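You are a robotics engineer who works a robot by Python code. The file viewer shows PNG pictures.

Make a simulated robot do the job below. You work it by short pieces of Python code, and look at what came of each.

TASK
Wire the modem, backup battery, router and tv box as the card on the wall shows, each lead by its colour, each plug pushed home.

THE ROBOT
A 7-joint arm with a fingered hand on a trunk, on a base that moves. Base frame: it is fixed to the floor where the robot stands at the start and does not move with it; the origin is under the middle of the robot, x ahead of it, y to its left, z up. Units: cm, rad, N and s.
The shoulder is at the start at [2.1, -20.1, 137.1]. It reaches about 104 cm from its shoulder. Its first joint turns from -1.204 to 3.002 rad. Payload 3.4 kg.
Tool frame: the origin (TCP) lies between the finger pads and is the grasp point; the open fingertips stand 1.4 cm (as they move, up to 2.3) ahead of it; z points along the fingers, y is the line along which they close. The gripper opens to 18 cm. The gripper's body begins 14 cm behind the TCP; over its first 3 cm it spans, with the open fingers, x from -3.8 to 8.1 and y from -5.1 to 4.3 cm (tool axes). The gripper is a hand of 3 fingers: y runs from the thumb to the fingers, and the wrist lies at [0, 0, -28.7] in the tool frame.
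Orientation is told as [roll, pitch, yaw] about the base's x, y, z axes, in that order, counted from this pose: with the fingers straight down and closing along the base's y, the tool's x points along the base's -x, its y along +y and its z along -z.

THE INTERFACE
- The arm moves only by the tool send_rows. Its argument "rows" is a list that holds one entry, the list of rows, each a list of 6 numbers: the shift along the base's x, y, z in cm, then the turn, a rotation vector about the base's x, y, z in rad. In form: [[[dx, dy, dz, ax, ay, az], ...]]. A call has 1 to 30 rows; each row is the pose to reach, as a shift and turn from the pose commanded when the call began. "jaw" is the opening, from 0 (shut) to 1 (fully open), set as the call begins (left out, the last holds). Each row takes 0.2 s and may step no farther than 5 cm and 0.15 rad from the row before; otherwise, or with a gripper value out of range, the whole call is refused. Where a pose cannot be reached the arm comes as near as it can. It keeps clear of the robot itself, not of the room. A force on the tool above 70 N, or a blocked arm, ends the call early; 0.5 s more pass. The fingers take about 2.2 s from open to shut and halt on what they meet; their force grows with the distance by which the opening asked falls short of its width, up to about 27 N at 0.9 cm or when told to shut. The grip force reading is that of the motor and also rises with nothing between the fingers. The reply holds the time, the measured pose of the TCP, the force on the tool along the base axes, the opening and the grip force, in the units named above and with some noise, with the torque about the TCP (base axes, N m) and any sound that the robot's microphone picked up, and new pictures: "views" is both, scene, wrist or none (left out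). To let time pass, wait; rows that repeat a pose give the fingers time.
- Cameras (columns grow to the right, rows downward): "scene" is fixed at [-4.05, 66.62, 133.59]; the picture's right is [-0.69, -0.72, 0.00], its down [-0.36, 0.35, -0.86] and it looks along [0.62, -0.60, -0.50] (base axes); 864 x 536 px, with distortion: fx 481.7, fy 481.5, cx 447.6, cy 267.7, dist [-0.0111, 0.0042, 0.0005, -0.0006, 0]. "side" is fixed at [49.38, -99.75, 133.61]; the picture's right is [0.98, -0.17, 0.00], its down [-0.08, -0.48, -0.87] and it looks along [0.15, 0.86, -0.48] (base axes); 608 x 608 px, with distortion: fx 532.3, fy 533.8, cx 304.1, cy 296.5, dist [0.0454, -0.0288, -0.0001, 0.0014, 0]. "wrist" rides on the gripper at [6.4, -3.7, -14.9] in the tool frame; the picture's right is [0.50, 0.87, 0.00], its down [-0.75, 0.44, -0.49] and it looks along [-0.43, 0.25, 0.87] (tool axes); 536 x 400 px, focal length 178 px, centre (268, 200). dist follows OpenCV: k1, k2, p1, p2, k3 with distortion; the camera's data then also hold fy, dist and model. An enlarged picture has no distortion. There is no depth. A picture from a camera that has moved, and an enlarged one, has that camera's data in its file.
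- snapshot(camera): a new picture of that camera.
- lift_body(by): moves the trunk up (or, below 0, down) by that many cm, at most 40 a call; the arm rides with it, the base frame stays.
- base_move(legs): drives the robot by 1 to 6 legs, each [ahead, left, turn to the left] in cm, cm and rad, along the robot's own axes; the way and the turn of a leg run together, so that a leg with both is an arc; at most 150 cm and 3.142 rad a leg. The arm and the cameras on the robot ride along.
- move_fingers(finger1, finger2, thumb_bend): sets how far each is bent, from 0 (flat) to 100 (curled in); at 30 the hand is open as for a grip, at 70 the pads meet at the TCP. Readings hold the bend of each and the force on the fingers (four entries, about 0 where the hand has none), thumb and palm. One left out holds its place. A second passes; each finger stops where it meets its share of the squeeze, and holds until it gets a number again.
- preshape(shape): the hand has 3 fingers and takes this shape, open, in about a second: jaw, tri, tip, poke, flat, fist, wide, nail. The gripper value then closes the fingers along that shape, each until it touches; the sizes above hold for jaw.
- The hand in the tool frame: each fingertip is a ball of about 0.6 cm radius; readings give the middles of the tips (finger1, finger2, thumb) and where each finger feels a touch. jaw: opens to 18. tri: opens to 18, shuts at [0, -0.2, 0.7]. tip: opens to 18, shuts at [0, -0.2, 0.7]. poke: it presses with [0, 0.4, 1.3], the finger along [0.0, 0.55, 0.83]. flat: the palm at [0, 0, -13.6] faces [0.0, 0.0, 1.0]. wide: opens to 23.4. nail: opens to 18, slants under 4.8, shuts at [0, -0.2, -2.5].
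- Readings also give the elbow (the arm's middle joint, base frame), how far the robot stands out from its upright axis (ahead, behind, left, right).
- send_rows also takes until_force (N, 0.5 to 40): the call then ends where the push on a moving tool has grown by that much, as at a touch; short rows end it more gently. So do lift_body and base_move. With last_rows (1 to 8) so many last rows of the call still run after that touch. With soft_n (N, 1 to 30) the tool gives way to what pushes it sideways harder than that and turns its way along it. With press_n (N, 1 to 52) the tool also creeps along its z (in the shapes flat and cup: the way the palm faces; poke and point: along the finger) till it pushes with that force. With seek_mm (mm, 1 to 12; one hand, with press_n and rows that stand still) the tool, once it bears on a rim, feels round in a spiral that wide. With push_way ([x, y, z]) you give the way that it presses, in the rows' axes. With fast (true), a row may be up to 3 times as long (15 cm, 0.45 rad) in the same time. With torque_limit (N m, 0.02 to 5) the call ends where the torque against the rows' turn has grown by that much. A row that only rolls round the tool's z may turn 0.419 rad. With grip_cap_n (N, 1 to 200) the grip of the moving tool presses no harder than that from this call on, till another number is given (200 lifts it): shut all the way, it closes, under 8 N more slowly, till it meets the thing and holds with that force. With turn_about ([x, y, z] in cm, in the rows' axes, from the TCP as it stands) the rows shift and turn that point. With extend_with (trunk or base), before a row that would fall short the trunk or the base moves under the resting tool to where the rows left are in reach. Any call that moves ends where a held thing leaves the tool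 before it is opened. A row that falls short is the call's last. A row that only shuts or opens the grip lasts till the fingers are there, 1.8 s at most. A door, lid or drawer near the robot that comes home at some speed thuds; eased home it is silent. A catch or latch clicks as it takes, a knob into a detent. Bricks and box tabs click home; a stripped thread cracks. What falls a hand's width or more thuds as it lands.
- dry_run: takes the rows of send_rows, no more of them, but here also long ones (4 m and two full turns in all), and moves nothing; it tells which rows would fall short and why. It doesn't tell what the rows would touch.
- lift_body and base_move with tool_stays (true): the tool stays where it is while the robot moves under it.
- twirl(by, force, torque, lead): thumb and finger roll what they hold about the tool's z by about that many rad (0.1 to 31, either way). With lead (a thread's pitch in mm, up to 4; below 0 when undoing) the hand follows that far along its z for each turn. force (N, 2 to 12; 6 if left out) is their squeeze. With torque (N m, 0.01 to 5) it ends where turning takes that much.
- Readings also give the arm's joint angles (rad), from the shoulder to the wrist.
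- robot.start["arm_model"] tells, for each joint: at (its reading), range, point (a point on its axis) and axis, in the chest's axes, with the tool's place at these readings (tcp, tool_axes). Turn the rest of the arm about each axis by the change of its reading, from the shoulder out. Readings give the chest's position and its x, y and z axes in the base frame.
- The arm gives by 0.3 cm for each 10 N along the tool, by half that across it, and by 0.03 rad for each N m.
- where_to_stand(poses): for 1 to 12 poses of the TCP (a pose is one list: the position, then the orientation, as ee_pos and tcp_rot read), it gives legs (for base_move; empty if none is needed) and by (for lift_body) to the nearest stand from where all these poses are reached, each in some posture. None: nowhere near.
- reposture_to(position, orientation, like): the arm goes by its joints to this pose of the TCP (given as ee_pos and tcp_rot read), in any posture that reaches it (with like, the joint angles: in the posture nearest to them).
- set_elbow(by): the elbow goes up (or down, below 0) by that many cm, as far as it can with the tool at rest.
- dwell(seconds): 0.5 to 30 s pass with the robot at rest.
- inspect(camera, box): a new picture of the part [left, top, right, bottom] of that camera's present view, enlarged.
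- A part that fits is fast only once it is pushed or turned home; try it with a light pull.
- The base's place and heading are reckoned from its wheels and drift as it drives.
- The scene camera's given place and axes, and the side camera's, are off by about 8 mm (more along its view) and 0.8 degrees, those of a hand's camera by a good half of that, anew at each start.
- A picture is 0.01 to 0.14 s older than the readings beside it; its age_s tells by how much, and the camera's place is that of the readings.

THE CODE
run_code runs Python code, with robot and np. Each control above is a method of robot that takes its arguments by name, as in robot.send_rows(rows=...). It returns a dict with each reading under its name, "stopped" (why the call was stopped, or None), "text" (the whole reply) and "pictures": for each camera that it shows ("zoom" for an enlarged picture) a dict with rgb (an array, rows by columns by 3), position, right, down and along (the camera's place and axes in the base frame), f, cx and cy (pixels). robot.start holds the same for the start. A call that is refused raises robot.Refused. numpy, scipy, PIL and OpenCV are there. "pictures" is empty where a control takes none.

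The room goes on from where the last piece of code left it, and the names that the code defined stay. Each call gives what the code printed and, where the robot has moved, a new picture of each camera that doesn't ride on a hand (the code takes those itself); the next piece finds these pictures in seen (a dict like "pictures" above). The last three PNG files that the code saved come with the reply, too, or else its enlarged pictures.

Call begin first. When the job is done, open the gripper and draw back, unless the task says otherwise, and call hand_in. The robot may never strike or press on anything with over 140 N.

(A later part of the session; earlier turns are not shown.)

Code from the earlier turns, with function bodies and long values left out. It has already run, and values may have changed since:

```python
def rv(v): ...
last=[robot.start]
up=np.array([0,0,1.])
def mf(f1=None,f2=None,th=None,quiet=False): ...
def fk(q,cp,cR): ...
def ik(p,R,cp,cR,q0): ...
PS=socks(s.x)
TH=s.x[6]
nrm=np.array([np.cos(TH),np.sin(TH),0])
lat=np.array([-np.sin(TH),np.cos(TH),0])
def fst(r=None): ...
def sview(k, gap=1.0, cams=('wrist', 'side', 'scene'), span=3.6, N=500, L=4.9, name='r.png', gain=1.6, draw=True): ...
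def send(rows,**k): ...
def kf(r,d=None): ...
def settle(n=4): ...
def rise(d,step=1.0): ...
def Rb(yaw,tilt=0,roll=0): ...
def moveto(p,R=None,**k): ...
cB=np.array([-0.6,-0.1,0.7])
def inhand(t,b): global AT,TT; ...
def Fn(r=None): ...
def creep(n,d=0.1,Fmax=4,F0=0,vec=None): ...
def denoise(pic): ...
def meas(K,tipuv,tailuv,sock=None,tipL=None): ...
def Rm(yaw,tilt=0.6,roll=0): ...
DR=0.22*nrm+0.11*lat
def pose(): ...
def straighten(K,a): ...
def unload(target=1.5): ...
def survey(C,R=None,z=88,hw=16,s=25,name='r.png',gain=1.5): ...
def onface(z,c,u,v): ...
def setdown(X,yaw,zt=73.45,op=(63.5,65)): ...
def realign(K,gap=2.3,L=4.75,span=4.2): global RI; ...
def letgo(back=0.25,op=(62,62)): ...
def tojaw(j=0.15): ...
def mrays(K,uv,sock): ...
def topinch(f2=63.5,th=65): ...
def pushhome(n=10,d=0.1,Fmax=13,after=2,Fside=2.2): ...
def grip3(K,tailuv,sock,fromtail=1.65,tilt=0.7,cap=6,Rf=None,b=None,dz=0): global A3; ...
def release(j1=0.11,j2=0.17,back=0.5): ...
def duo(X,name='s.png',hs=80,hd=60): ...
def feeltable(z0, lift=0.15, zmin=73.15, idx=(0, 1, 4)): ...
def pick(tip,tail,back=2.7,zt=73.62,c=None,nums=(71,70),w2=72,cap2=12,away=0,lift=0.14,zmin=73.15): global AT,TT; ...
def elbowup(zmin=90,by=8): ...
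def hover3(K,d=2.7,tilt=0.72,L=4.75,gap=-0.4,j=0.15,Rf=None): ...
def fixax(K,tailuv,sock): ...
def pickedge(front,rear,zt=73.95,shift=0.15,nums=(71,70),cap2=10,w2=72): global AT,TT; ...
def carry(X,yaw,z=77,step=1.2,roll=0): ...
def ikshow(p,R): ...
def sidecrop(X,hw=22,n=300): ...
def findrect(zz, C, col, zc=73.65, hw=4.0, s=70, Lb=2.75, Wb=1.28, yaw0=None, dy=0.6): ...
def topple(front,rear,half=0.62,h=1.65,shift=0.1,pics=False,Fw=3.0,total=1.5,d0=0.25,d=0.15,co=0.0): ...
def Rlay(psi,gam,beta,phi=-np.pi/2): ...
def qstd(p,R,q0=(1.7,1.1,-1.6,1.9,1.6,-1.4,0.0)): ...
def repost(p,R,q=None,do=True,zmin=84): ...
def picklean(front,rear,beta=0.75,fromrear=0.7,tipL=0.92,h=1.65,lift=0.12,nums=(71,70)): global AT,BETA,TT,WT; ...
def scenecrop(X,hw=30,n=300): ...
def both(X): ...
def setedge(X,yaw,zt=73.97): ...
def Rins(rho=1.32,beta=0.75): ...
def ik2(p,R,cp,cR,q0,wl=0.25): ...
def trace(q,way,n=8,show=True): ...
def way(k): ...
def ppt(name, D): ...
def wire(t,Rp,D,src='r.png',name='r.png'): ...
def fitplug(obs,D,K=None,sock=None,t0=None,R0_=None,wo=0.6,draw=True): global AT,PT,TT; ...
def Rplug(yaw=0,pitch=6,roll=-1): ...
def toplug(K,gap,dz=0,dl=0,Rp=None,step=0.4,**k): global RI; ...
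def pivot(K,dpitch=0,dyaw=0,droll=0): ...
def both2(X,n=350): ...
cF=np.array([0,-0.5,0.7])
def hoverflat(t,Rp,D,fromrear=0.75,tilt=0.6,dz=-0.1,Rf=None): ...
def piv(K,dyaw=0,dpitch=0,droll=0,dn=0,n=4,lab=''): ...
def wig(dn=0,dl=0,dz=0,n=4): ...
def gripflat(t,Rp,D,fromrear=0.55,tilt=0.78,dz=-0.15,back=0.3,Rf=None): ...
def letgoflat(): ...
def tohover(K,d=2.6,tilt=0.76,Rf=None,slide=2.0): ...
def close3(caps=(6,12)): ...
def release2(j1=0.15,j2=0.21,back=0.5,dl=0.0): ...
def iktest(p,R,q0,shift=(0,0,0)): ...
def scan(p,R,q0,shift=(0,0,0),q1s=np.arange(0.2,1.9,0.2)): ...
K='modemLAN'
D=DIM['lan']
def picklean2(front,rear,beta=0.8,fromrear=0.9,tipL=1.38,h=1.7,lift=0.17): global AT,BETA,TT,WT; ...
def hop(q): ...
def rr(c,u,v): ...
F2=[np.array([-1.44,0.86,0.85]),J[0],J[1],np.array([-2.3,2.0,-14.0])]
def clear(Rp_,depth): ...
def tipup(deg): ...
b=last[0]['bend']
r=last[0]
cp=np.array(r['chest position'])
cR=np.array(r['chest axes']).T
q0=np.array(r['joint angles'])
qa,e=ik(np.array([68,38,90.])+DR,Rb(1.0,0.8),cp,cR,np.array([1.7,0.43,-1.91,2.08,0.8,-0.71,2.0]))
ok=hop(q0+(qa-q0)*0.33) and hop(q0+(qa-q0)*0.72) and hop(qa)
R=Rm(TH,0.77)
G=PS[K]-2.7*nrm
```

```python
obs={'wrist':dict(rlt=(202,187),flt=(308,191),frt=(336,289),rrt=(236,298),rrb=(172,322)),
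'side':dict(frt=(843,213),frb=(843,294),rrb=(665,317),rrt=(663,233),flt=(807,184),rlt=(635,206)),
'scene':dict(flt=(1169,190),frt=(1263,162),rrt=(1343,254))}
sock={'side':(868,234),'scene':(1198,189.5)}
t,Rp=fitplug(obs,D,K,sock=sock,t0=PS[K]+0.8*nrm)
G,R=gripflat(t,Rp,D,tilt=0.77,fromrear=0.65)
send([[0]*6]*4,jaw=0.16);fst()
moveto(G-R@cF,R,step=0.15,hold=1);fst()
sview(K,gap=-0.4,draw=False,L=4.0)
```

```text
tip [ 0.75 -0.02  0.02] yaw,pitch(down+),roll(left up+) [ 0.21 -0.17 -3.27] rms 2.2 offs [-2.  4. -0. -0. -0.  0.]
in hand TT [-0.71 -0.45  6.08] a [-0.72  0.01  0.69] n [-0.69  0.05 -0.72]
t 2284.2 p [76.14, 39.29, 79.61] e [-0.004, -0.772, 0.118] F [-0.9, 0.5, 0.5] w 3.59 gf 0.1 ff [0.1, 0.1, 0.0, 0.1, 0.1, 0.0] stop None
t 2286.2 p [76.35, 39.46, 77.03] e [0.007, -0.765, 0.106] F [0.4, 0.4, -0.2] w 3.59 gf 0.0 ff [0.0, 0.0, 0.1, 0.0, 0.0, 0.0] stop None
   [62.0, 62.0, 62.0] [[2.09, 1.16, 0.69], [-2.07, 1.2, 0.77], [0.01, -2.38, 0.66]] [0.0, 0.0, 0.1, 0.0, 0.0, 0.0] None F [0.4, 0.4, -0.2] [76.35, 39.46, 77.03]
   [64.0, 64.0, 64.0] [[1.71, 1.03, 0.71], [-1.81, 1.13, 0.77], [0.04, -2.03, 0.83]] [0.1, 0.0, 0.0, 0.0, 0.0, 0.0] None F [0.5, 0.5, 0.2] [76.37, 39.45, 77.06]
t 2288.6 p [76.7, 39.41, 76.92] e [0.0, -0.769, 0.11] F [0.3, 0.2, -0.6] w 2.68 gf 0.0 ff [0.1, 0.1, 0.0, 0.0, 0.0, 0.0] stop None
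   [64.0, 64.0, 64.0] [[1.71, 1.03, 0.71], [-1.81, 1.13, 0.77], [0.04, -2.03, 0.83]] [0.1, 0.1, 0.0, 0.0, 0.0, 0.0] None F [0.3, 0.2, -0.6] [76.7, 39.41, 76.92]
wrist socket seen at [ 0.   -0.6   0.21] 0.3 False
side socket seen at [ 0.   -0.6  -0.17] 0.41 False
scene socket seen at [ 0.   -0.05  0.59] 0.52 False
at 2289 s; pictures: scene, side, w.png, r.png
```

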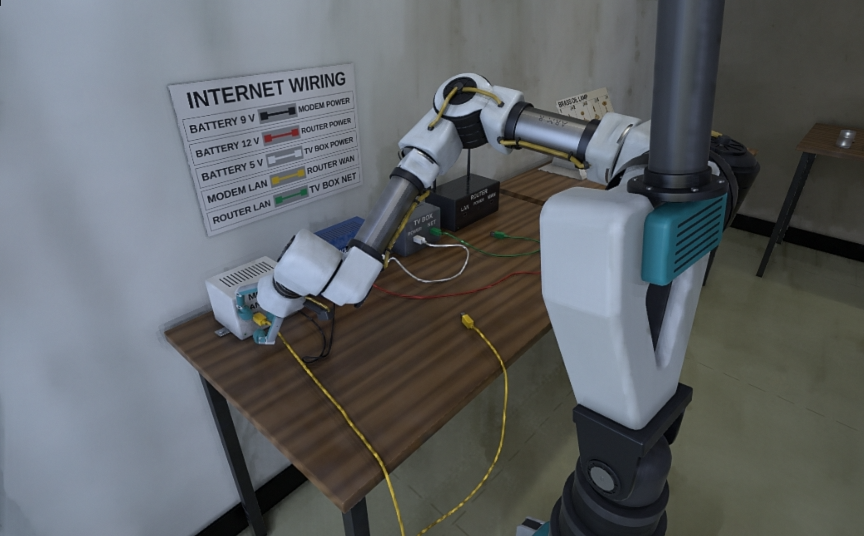

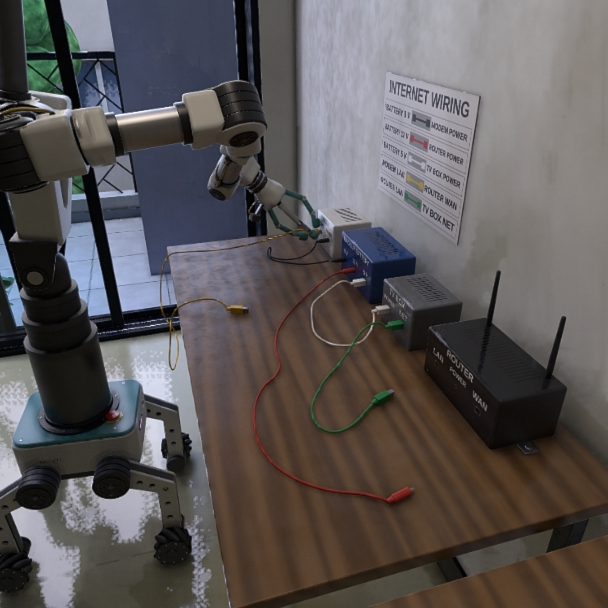

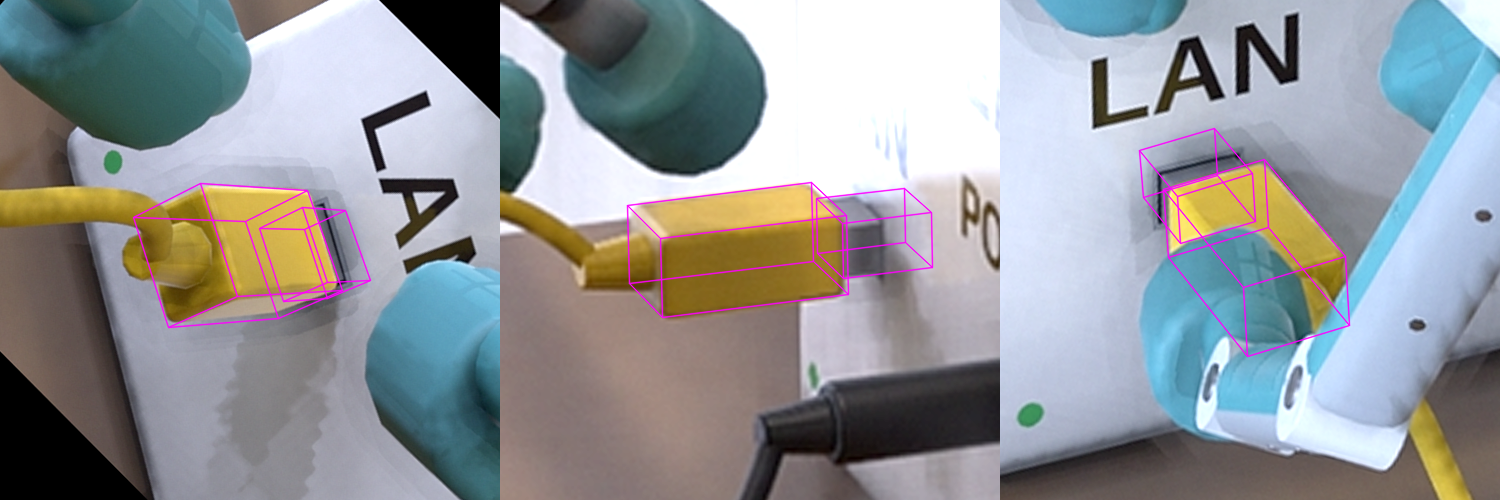

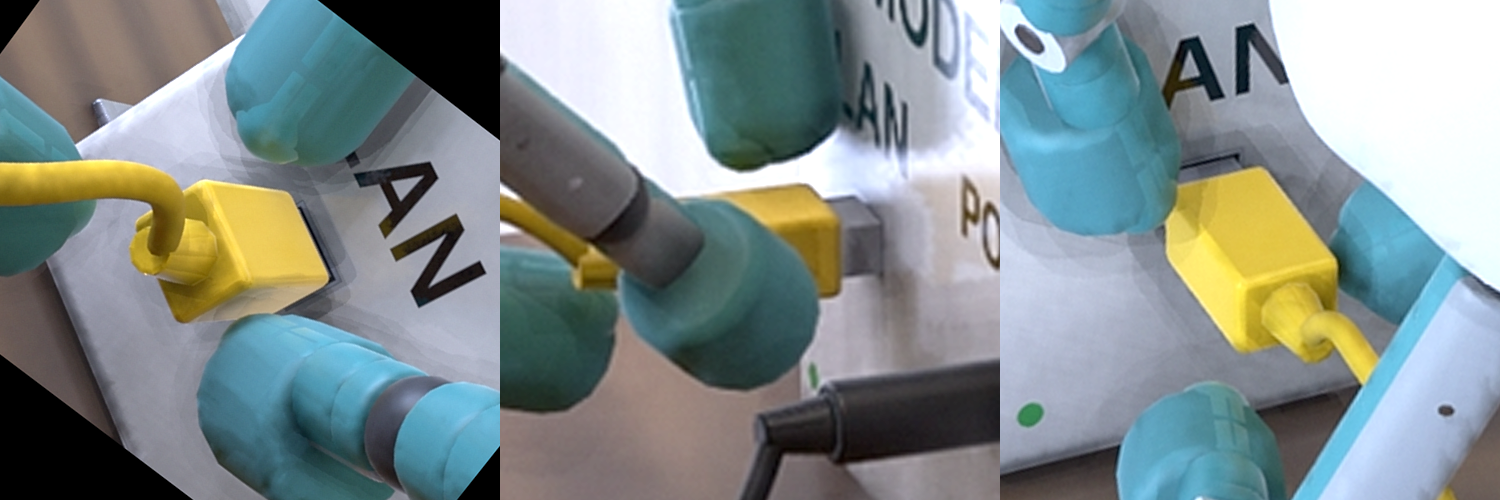

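```python
def pushauto(n=16,Fmax=17,d=0.1):
    snap=None;hi=0
    for i in range(n):
        r=send([list(map(float,np.r_[d*nrm,0,0,0]))]*3);F=Fn();snd=[l for l in r['text'].split('\n') if 'heard' in l]
        print(round((i+1)*d,2),'F',F,[r['finger forces'][j] for j in (0,1,4)],r['stopped'] or '',snd or '')
        if snd and snap is None: snap=i
        if r['stopped'] or np.hypot(F[1],F[2])>4: break
        if snap is None and -F[0]>8 and np.hypot(F[1],F[2])>1.4:
            if wig(0,float(np.clip(0.045*F[1],-0.1,0.1)),float(np.clip(0.045*F[2],-0.1,0.1))): snap=i
            F=Fn()
        if -F[0]>(Fmax if snap is None else 14.5): break
    return snap
close3((6,12,16))
sn=pushauto(18,Fmax=14.5);print(sn)
sview(K,gap=-0.4,draw=False,L=4.0)
```

```text
[66.0, 66.0, 66.0] [[1.31, 0.8, 0.68], [-1.2, 0.78, 0.74], [-0.04, -1.58, 0.65]] [3.2, 3.7, 0.0, 0.1, 5.6, 0.1] [[0.93, 0.63, 0.65], [-1.12, 0.39, 0.85], [-0.04, -1.11, 0.66]] F [-0.4, 0.1, 0.2] [76.7, 39.41, 76.91]
[-0.51 -0.05 -0.08]
   [67.0, 67.0, 66.0] [[1.22, 0.72, 0.71], [-1.2, 0.78, 0.74], [-0.04, -1.58, 0.65]] [6.4, 7.3, 0.0, 0.1, 9.7, 0.0] [[0.9, 0.66, 0.78], [-1.18, 0.39, 0.76], [0.01, -1.07, 0.7]] F [-1.3, 0.3, 0.0] [76.67, 39.44, 76.91]
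[-0.55  0.51  0.31]
   [67.0, 67.0, 66.0] [[1.23, 0.72, 0.65], [-1.2, 0.75, 0.69], [-0.04, -1.58, 0.65]] [8.6, 9.7, 0.0, 0.1, 12.4, 0.1] [[0.89, 0.58, 0.81], [-1.14, 0.38, 0.74], [0.05, -1.11, 0.69]] F [-1.4, -0.2, -0.2] [76.66, 39.46, 76.9]
[-1.2   0.98 -0.07]
0.1 F [-2.31  1.51  0.13] [11.7, 14.2, 17.1]  
0.2 F [-4.12  1.53 -0.04] [12.4, 14.4, 17.7]  
0.3 F [-4.81  1.97 -0.21] [12.3, 15.0, 17.9]  
0.4 F [-7.12  1.68  0.12] [13.0, 15.6, 18.6]  
0.5 F [-7.97  1.7  -0.22] [13.1, 15.6, 18.9]  
0.6 F [-9.31  1.6  -0.16] [14.0, 15.7, 19.1]  
(0, 0.07196454186826538, -0.0072) [-11.04   1.48  -0.08] [13.8, 16.1, 19.4]  
0.7 F [-10.77   1.77   0.63] [13.6, 16.2, 19.5]  
(0, 0.07958549840023126, 0.02835) [-11.6    0.54  -0.23] [13.7, 15.7, 19.5]  
0.8 F [-11.61   0.01  -0.63] [13.8, 15.4, 19.2]  
0.9 F [-11.74  -0.24   0.31] [14.1, 16.3, 19.8]  
1.0 F [-12.54  -0.76   0.24] [14.9, 16.5, 19.8]  
1.1 F [-13.9   -0.99  -0.18] [15.6, 16.6, 20.3]  
1.2 F [-16.13  -1.91   0.15] [16.4, 16.1, 20.7]  
(0, -0.08603082252055097, 0.00675) [-16.22  -1.22  -0.41] [16.3, 16.8, 20.2]  
None
wrist socket seen at [ 0.   -0.25  0.66] 0.34 False
side socket seen at [ 0.   -0.17 -0.35] 0.4 False
scene socket seen at [ 0.   -0.01  0.57] 0.54 False
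at 2307 s; pictures: scene, side, r.png
```

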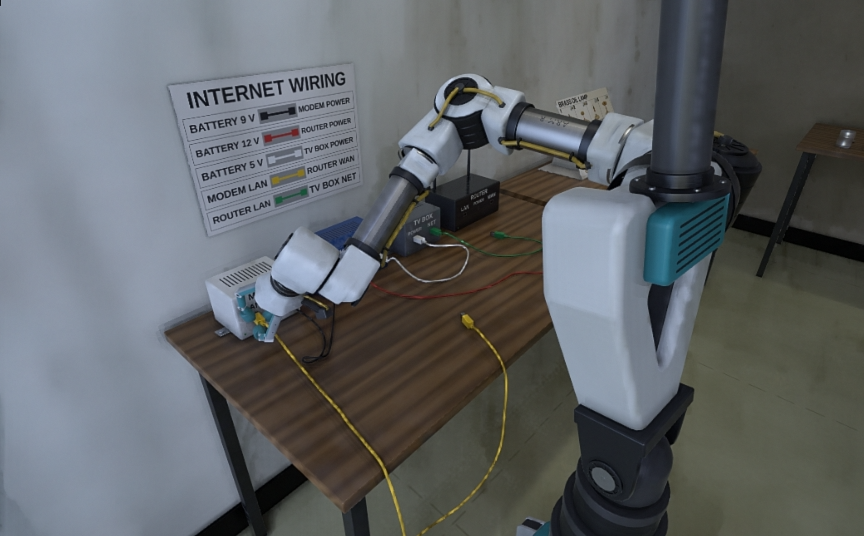

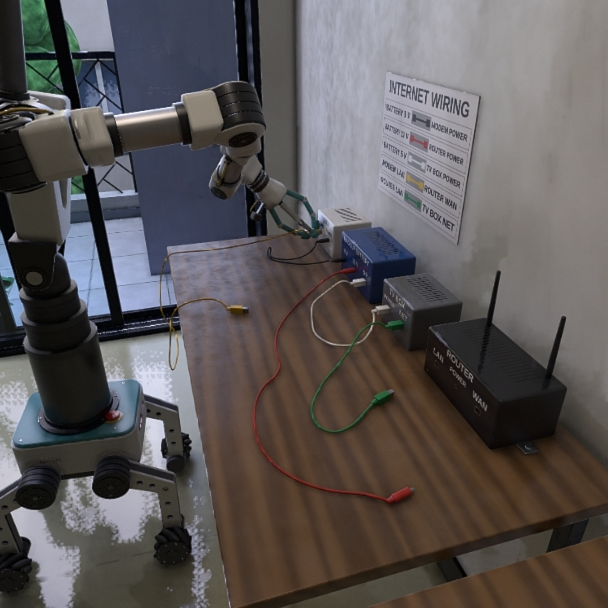

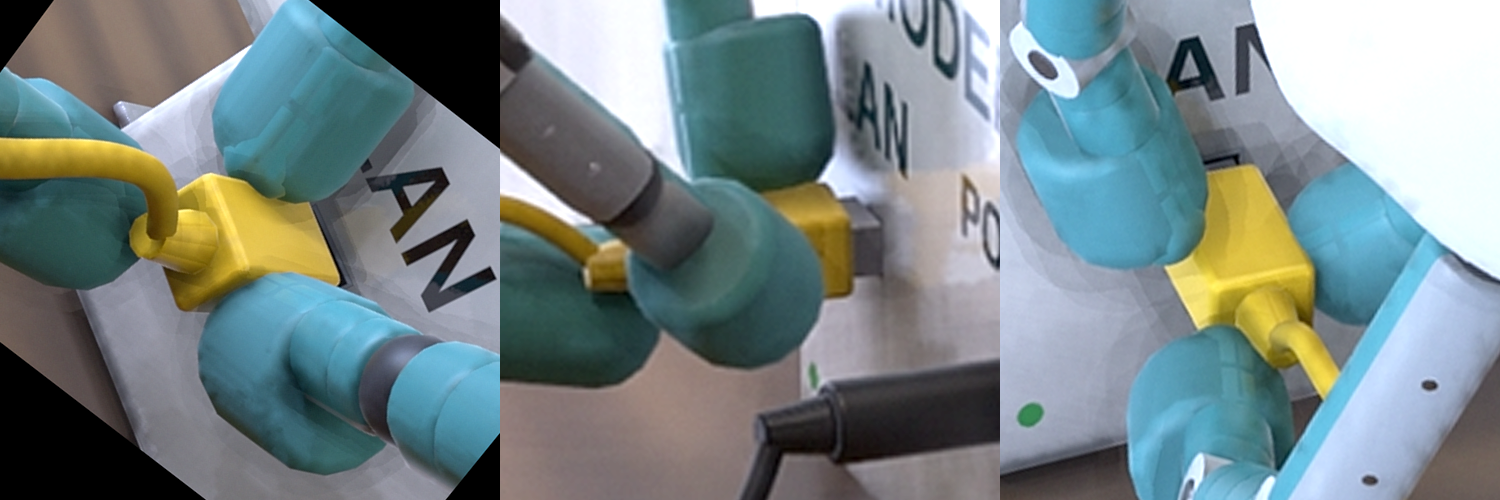

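```python
obs={'wrist':dict(rlt=(211,173),frt=(341,285),rrt=(249,277),rrb=(184,311)),
'side':dict(frt=(852,215),frb=(852,295),flt=(823,183)),
'scene':dict(frt=(1256,164),rrt=(1312,261),rlt=(1214,285),flb=(1165,266))}
t,Rp=fitplug(obs,D,K,sock=sock,t0=PS[K]+0.8*nrm)
```

```text
tip [ 0.95 -0.05 -0.06] yaw,pitch(down+),roll(left up+) [-4.65 -0.32 -2.93] rms 3.7 offs [ 3. 10.  0. -0.  0.  0.]
in hand TT [-2.28 -0.69  2.86] a [-0.73 -0.09  0.68] n [-0.69  0.05 -0.72]
at 2307 s; pictures: w.png
```

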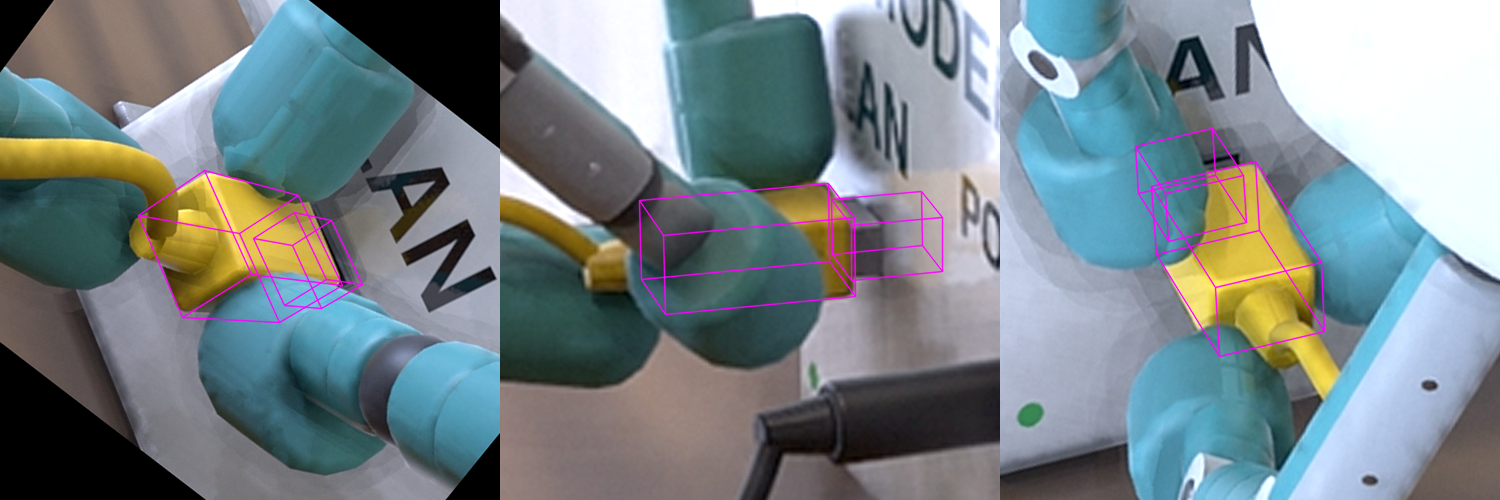

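```python
sn=False
for a in [(1.5,0,1),(1.5,0,1),(1.5,0,0)]:
    sn=piv(K,*a)
    if sn or Fn()[0]>-11.5: break
fst()
sn2=pushhome(6,Fmax=14.5,Fside=3.5);print(sn,sn2)
sview(K,gap=-0.4,draw=False,L=4.0)
```

```text
(1.5, 0, 1, 0) [-16.26  -0.37   0.1 ]  
 (1.5, 0, 1, 0) [-14.89   0.89   0.15]  
 (1.5, 0, 0, 0) [-16.1    1.08   0.08]  
   [68.0, 69.0, 66.0] [[1.09, 0.54, 0.46], [-0.48, 0.76, 0.68], [-0.06, -1.54, 0.59]] [14.6, 16.3, 0.0, 0.0, 20.9, 0.1] [[0.94, 0.43, 0.73], [-0.5, 0.36, 0.57], [0.01, -1.11, 0.72]] F [-16.8, -0.7, 0.0] [77.07, 39.45, 76.84]
0.1 F [-18.25  -0.19   0.32] [[-0.33, 1.01, 0.46], [0.0, -1.48, 0.61]] [19.5, 10.5, 18.9]  
False None
wrist socket seen at [-0.   -0.15  0.8 ] 0.48 False
side socket seen at [ 0.   -0.5  -0.25] 0.41 False
scene socket seen at [-0.    0.04  0.5 ] 0.52 False
at 2313 s; pictures: scene, side, r.png
```

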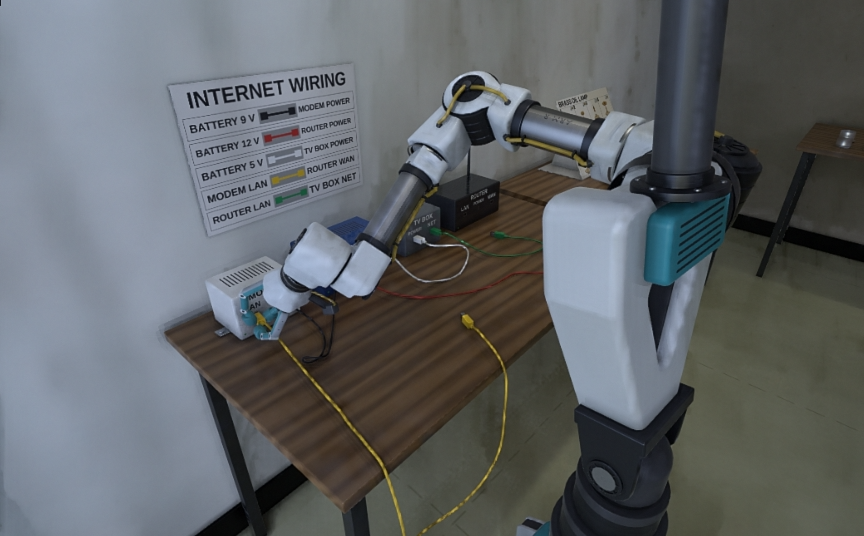

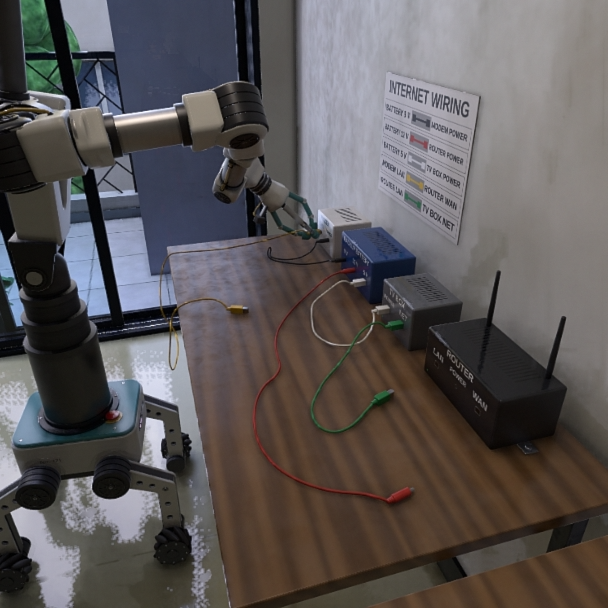

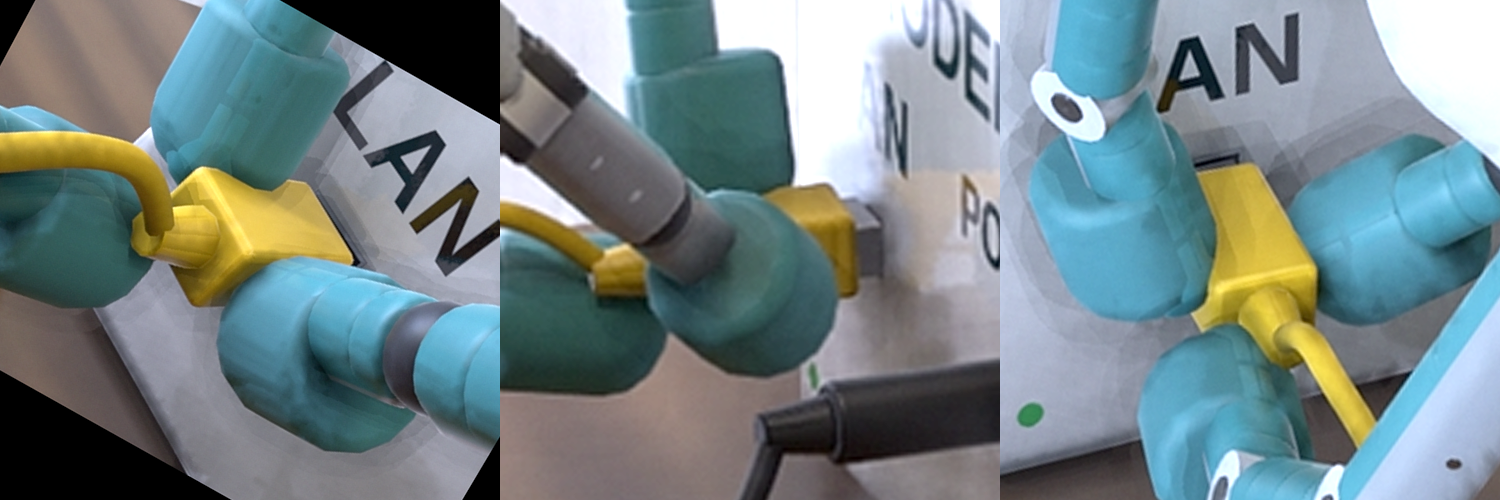

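```python
wig(-0.15,0,0);wig(-0.1,-0.1,0);sn=wig(0,-0.1,0);sn=sn or wig(0,-0.08,0);fst()
sview(K,gap=-0.4,draw=False,L=4.0)
```

```text
(-0.15, 0, 0) [-16.16  -0.99  -0.11] [18.6, 10.6, 18.5]  
(-0.1, -0.1, 0) [-12.58  -0.07  -0.01] [18.1, 11.5, 17.5]  
(0, -0.1, 0) [-10.92   1.03  -0.17] [17.9, 11.8, 16.8]  
(0, -0.08, 0) [-11.25   1.56  -0.51] [18.1, 11.9, 16.7]  
   [67.0, 70.0, 66.0] [[1.21, 0.54, 0.52], [-0.33, 1.01, 0.46], [0.0, -1.48, 0.61]] [18.1, 11.9, 0.0, 0.1, 16.7, 0.1] [[0.86, 0.67, 0.67], [-0.29, 0.74, 0.47], [0.01, -1.03, 0.76]] F [-12.4, -0.2, -0.2] [77.23, 39.34, 76.9]
wrist socket seen at [ 0.   -0.25  0.69] 0.47 False
side socket seen at [ 0.   -0.6  -0.22] 0.4 False
scene socket seen at [0.   0.03 0.56] 0.49 False
at 2317 s; pictures: scene, side, r.png
```

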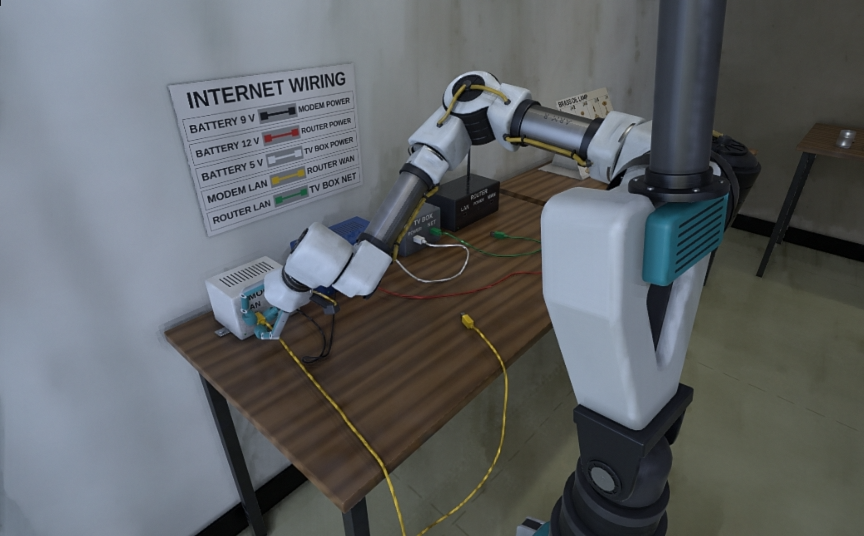

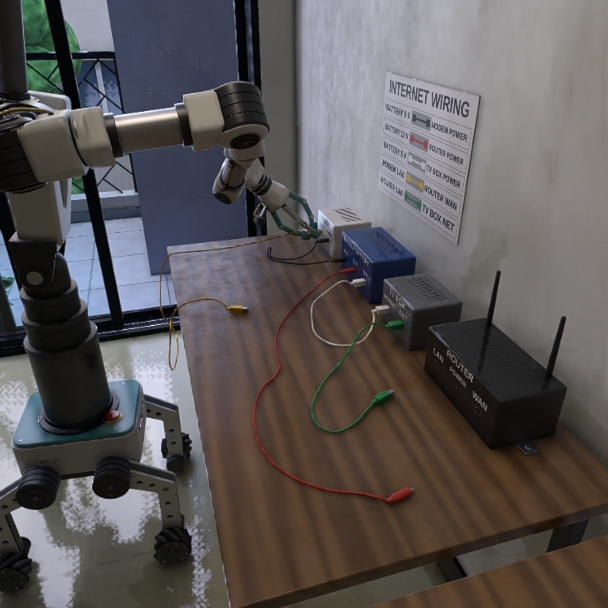

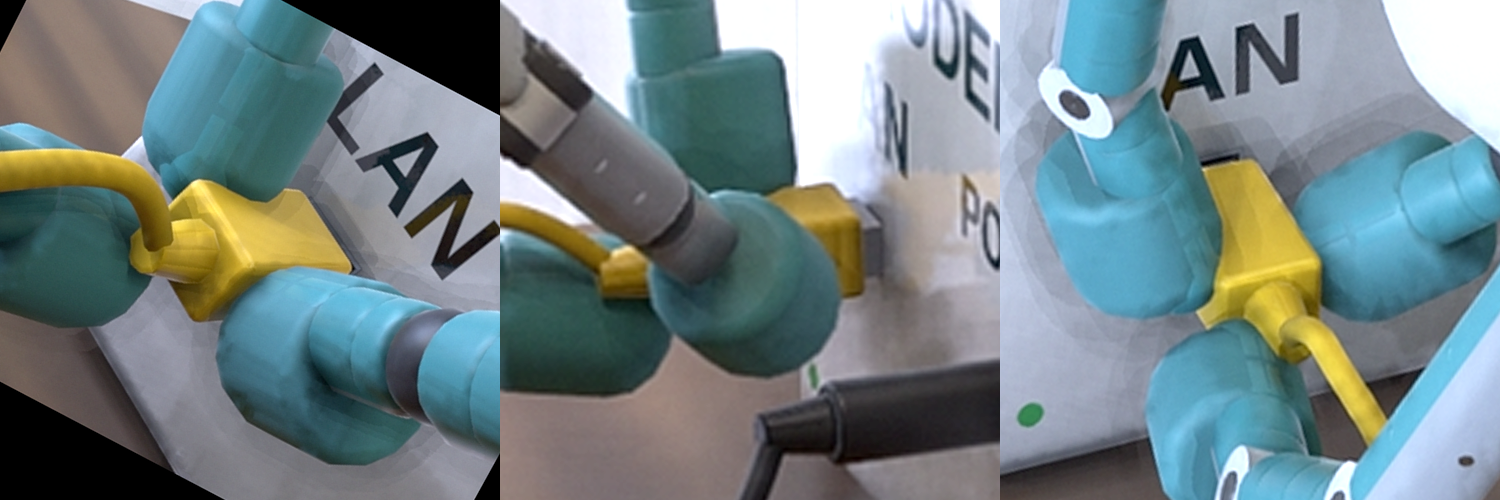

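```python
sn=wig(0,-0.08,0)
for i in range(8):
    s_=wig(0.08,-0.02,0,n=3);sn=sn or s_
    if -Fn()[0]>15.5: break
print(sn)
sview(K,gap=-0.4,draw=False,L=4.0)
```

```text
(0, -0.08, 0) [-11.07   1.69  -0.16] [18.1, 11.9, 16.7]  
(0.08, -0.02, 0) [-12.1    2.67  -0.21] [18.6, 12.2, 16.3]  
(0.08, -0.02, 0) [-12.09   2.88  -0.06] [19.0, 12.2, 15.8]  
(0.08, -0.02, 0) [-14.38   2.81  -0.07] [19.9, 12.3, 15.9]  
(0.08, -0.02, 0) [-14.92   2.68   0.05] [20.2, 12.7, 16.0]  
(0.08, -0.02, 0) [-15.22   3.25  -0.35] [20.8, 12.8, 15.7]  
(0.08, -0.02, 0) [-14.83   1.9    0.16] [19.9, 12.2, 16.1]  ['heard: snap']
(0.08, -0.02, 0) [-14.66   2.1    0.12] [20.7, 12.7, 15.7]  
(0.08, -0.02, 0) [-16.81   1.99  -0.2 ] [21.3, 12.9, 16.2]  
True
wrist socket seen at [ 0.  -0.6  0.8] 0.39 False
side socket seen at [-0.   -0.07 -0.35] 0.46 False
scene socket seen at [-0.   -0.02  0.63] 0.48 False
at 2325 s; pictures: scene, side, r.png
```

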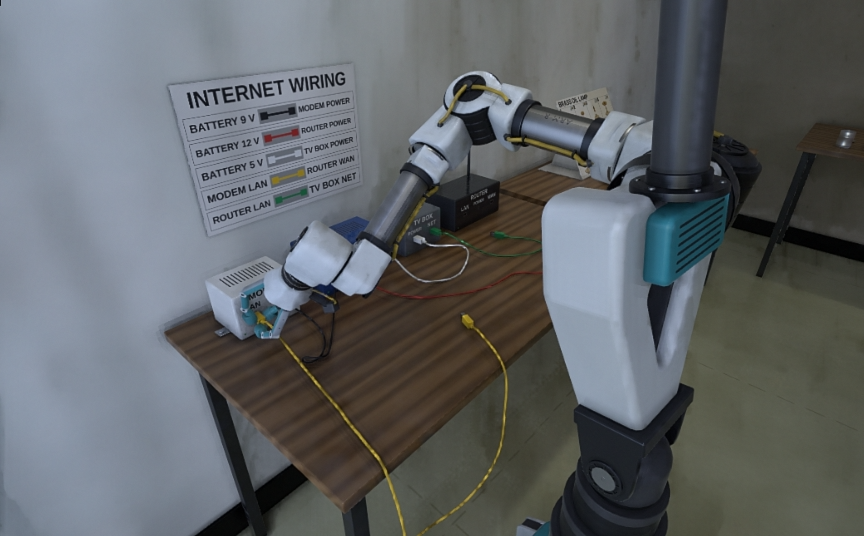

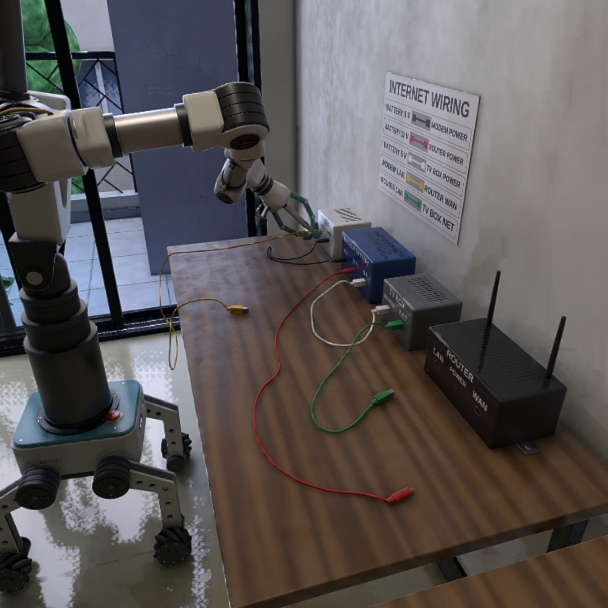

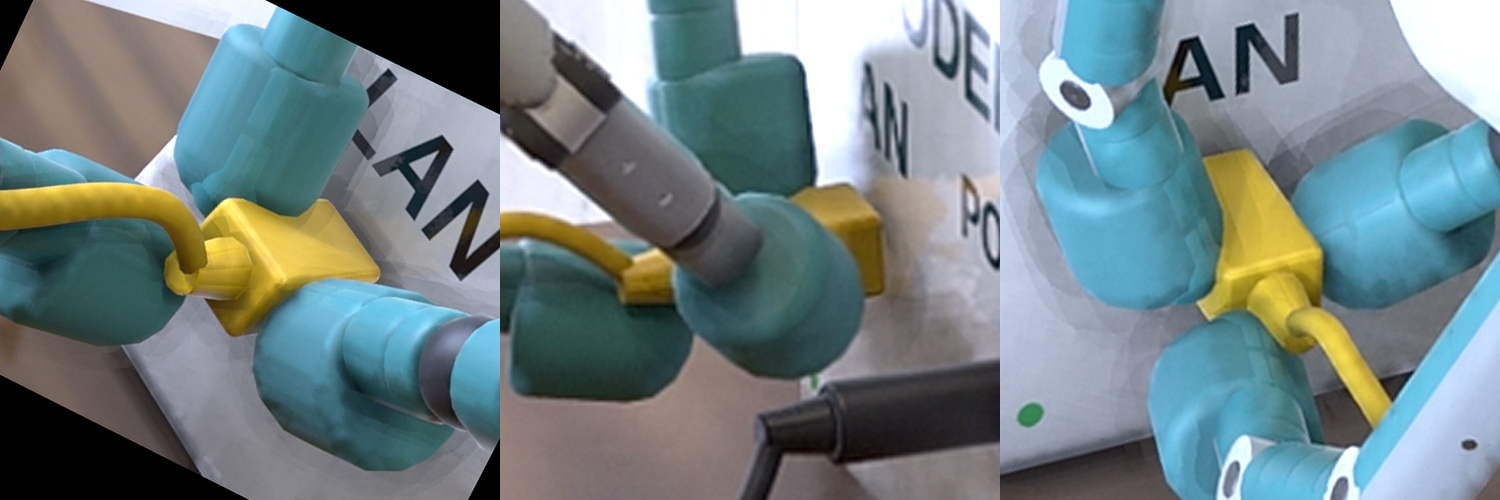

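```python
wig(0.1,0,0,n=3)
for i in range(16):
    F=Fn()
    if F[0]>-1.0: break
    wig(-0.12,float(np.clip(0.04*F[1],-0.05,0.05)),0,n=2)
send([[0]*6]*2,grip_cap_n=8)
release2(dl=0.15,back=0.55)
sview(K,gap=-0.4,draw=False,L=4.0)
```

```text
(0.1, 0, 0) [-18.6    0.49  -0.13] [21.0, 10.8, 17.0]  
(-0.12, 0.019583444076713804, 0) [-16.05   2.25  -0.6 ] [20.1, 11.1, 16.3]  
(-0.12, 0.05, 0) [-15.46   2.09   0.7 ] [19.7, 11.0, 16.1]  
(-0.12, 0.05, 0) [-13.49  -0.14  -0.6 ] [18.8, 10.7, 16.5]  
(-0.12, -0.005496253038249941, 0) [-10.41   1.44   0.5 ] [17.5, 11.0, 15.7]  
(-0.12, 0.05, 0) [-7.74  1.85  0.5 ] [16.8, 11.1, 15.6]  
(-0.12, 0.05, 0) [-6.68  0.53  1.1 ] [16.0, 10.9, 15.8]  
(-0.12, 0.021110333333993498, 0) [-4.96  1.55 -0.4 ] [15.4, 10.9, 15.5]  
(-0.12, 0.05, 0) [-3.47 -0.43 -1.  ] [14.9, 10.5, 16.2]  
(-0.12, -0.017062813958021818, 0) [-1.46  0.46  0.3 ] [14.3, 10.8, 15.9]  
(-0.12, 0.018435906035148712, 0) [-1.12  0.83 -0.5 ] [9.5, 8.2, 11.6]  
(-0.12, 0.03304021071550979, 0) [ 1.4  -0.05 -0.2 ] [8.8, 8.2, 11.3]  
   [64.0, 64.0, 65.0] [[1.7, 0.91, 0.74], [-1.7, 1.0, 0.7], [-0.03, -1.98, 0.78]] [0.0, 0.0, 0.0, 0.0, 0.0, 0.0] None F [-0.4, 0.6, -0.2] [77.37, 39.16, 77.03]
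t 2336.1 p [76.88, 39.01, 76.91] e [0.044, -0.773, 0.161] F [-0.4, 0.3, 0.7] w 2.63 gf 0.0 ff [0.0, 0.0, 0.1, 0.0, 0.1, 0.0] stop None
   [62.0, 62.0, 62.0] [[2.16, 1.33, 0.74], [-2.23, 1.3, 0.74], [0.04, -2.44, 0.68]] [0.0, 0.0, 0.0, 0.0, 0.0, 0.0] None F [-0.1, -0.2, -0.2] [76.87, 39.01, 76.91]
t 2337.3 p [76.86, 39.02, 76.91] e [0.044, -0.773, 0.161] F [0.4, 0.6, -0.6] w 3.84 gf 0.1 ff [0.0, 0.0, 0.0, 0.1, 0.0, 0.0] stop None
t 2339.1 p [76.45, 39.12, 80.3] e [0.044, -0.773, 0.161] F [0.5, 0.8, -0.4] w 3.84 gf 0.2 ff [0.0, 0.0, 0.0, 0.1, 0.0, 0.0] stop None
   [62.0, 62.0, 62.0] [[2.16, 1.33, 0.74], [-2.23, 1.3, 0.74], [0.04, -2.44, 0.68]] [0.0, 0.0, 0.0, 0.1, 0.0, 0.0] None F [0.5, 0.8, -0.4] [76.45, 39.12, 80.3]
t 2340.4 p [73.42, 38.93, 84.28] e [0.047, -0.773, 0.16] F [0.4, -0.6, -0.3] w 3.84 gf 0.1 ff [0.0, 0.0, 0.0, 0.1, 0.0, 0.0] stop None
wrist socket seen at [0.   0.21 0.43] 0.44 False
side socket seen at [-0.   -0.52 -0.2 ] 0.51 False
scene socket seen at [-0.    0.22  0.47] 0.54 False
at 2341 s; pictures: scene, side, r.png
```

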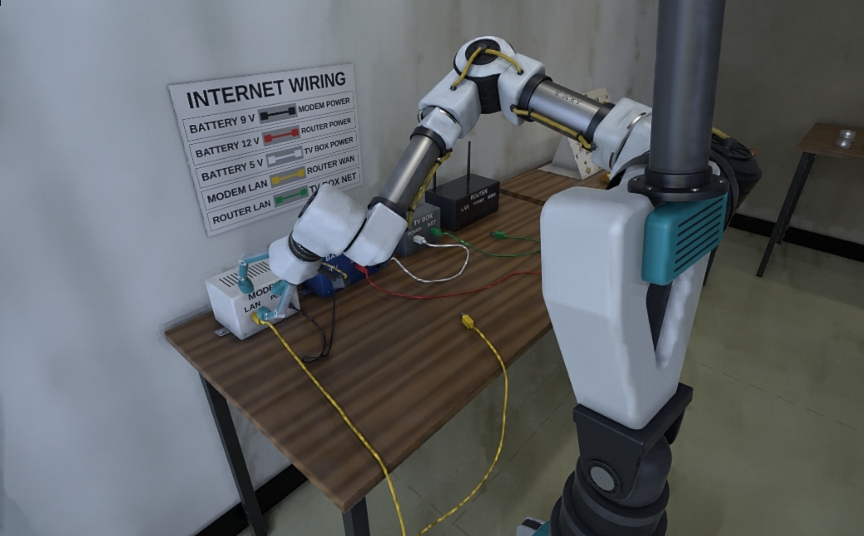

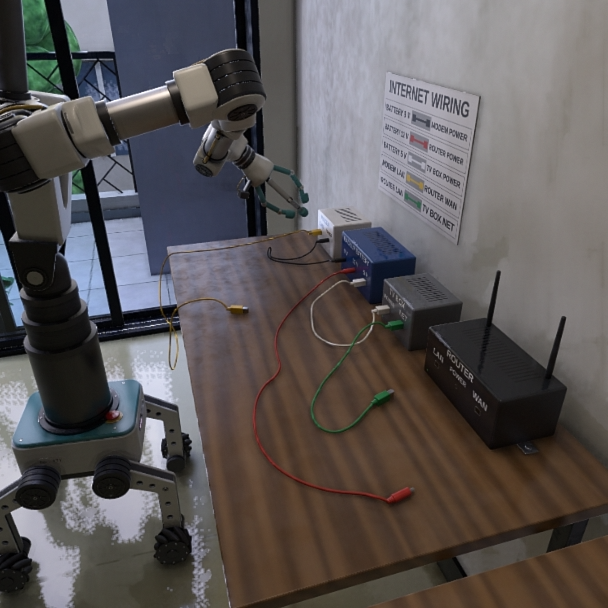

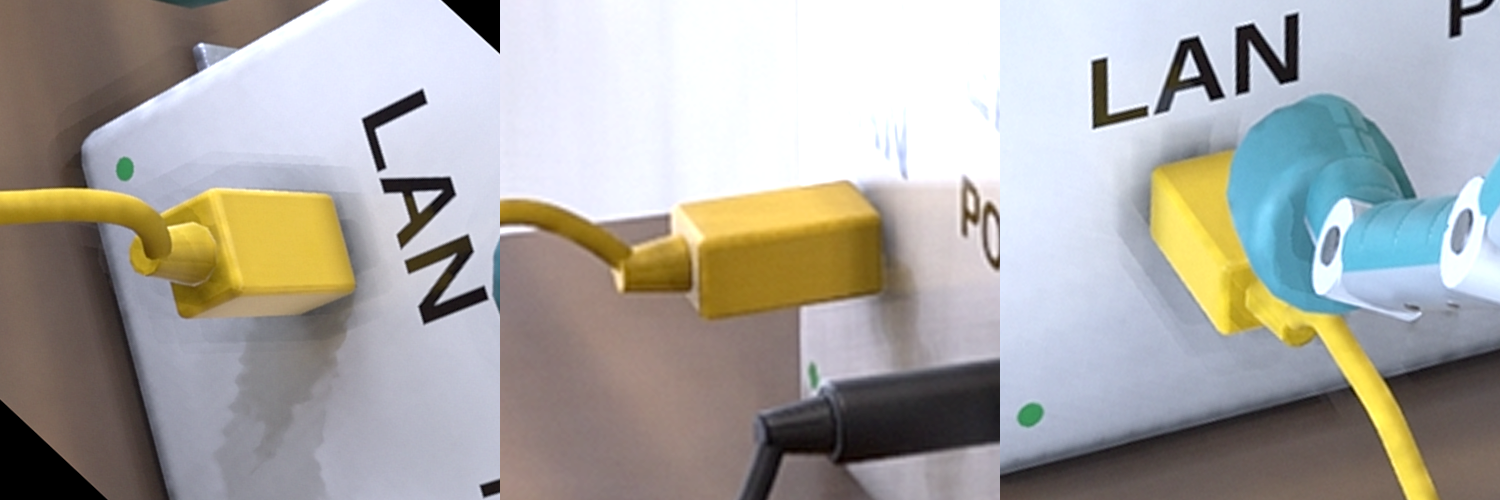

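```python
obs={'wrist':dict(rlt=(211,189),flt=(328,193),frt=(355,291),rrt=(238,290),rrb=(183,317)),
'side':dict(frt=(882,211),frb=(881,292),rrb=(703,319),rrt=(700,239),flt=(846,181),rlt=(671,207)),
'scene':dict(flt=(1151,168),flb=(1151,238),rlb=(1228,336),rlt=(1227,268))}
t,Rp=fitplug(obs,D,K,sock=sock,t0=PS[K]+1.3*nrm,draw=False)
moveto(np.array([68,30,92.]),Rm(TH,0.5));moveto(np.array([66,0,93.]),Rb(0.9));print(last[0]['joint angles'],last[0]['elbow'])
print(last[0]['text'])
duo([36,15,35],hs=150,hd=130)
```

```text
tip [ 1.33 -0.08  0.04] yaw,pitch(down+),roll(left up+) [-0.8  -1.66 -1.69] rms 2.3 offs [-8.  1. -0. -0.  0. -0.]
in hand TT [-0.4  -1.26 10.83] a [-0.73 -0.1   0.67] n [-0.68  0.06 -0.73]
t 2342.4 p [68.18, 30.08, 92.14] e [0.006, -0.498, 0.106] F [-0.6, -0.3, 0.3] w 3.84 gf 0.0 ff [0.0, 0.0, 0.1, 0.1, 0.0, 0.1] stop None
t 2346.6 p [66.2, 0.05, 93.1] e [-0.005, -0.004, -1.749] F [0.2, 0.4, -0.5] w 3.84 gf 0.1 ff [0.0, 0.0, 0.0, 0.0, 0.1, 0.0] stop None
[2.327, 0.784, -2.026, 2.04, 1.941, -1.395, 1.3] [41.91, -26.9, 127.7]
time_s: 2346.6
ee_pos: [66.2, 0.05, 93.1]
tcp_rot: [-0.005, -0.004, -1.749]
force: [0.2, 0.4, -0.5]
wrist_torque: [-0.02, -0.01, -0.02]
gripper_width: 3.84
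gripper_force: 0.1
shape: jaw
bend: [62.0, 62.0, 62.0]
finger forces: [0.0, 0.0, 0.0, 0.0, 0.1, 0.0]
fingertips: [[2.16, 1.33, 0.74], [-2.23, 1.3, 0.74], [0.04, -2.44, 0.68]]
joint angles: [2.327, 0.784, -2.026, 2.04, 1.941, -1.395, 1.3]
elbow: [41.91, -26.9, 127.7]
joints allow a turn about the tool's z of: [1.92, -4.363]
trunk travel left (down, up): [-22.8, 31.4]
robot x, y, heading: [10.72, 18.44, 0.0]
stands out: [60.9, 28.7, 26.5, 53.7]
chest position: [15.72, 18.18, 112.18]
chest axes: [[0.988, -0.0033, -0.1543], [0.004, 1.0, 0.0043], [0.1543, -0.0049, 0.988]]
at 2347 s; pictures: scene, side, s.png
```

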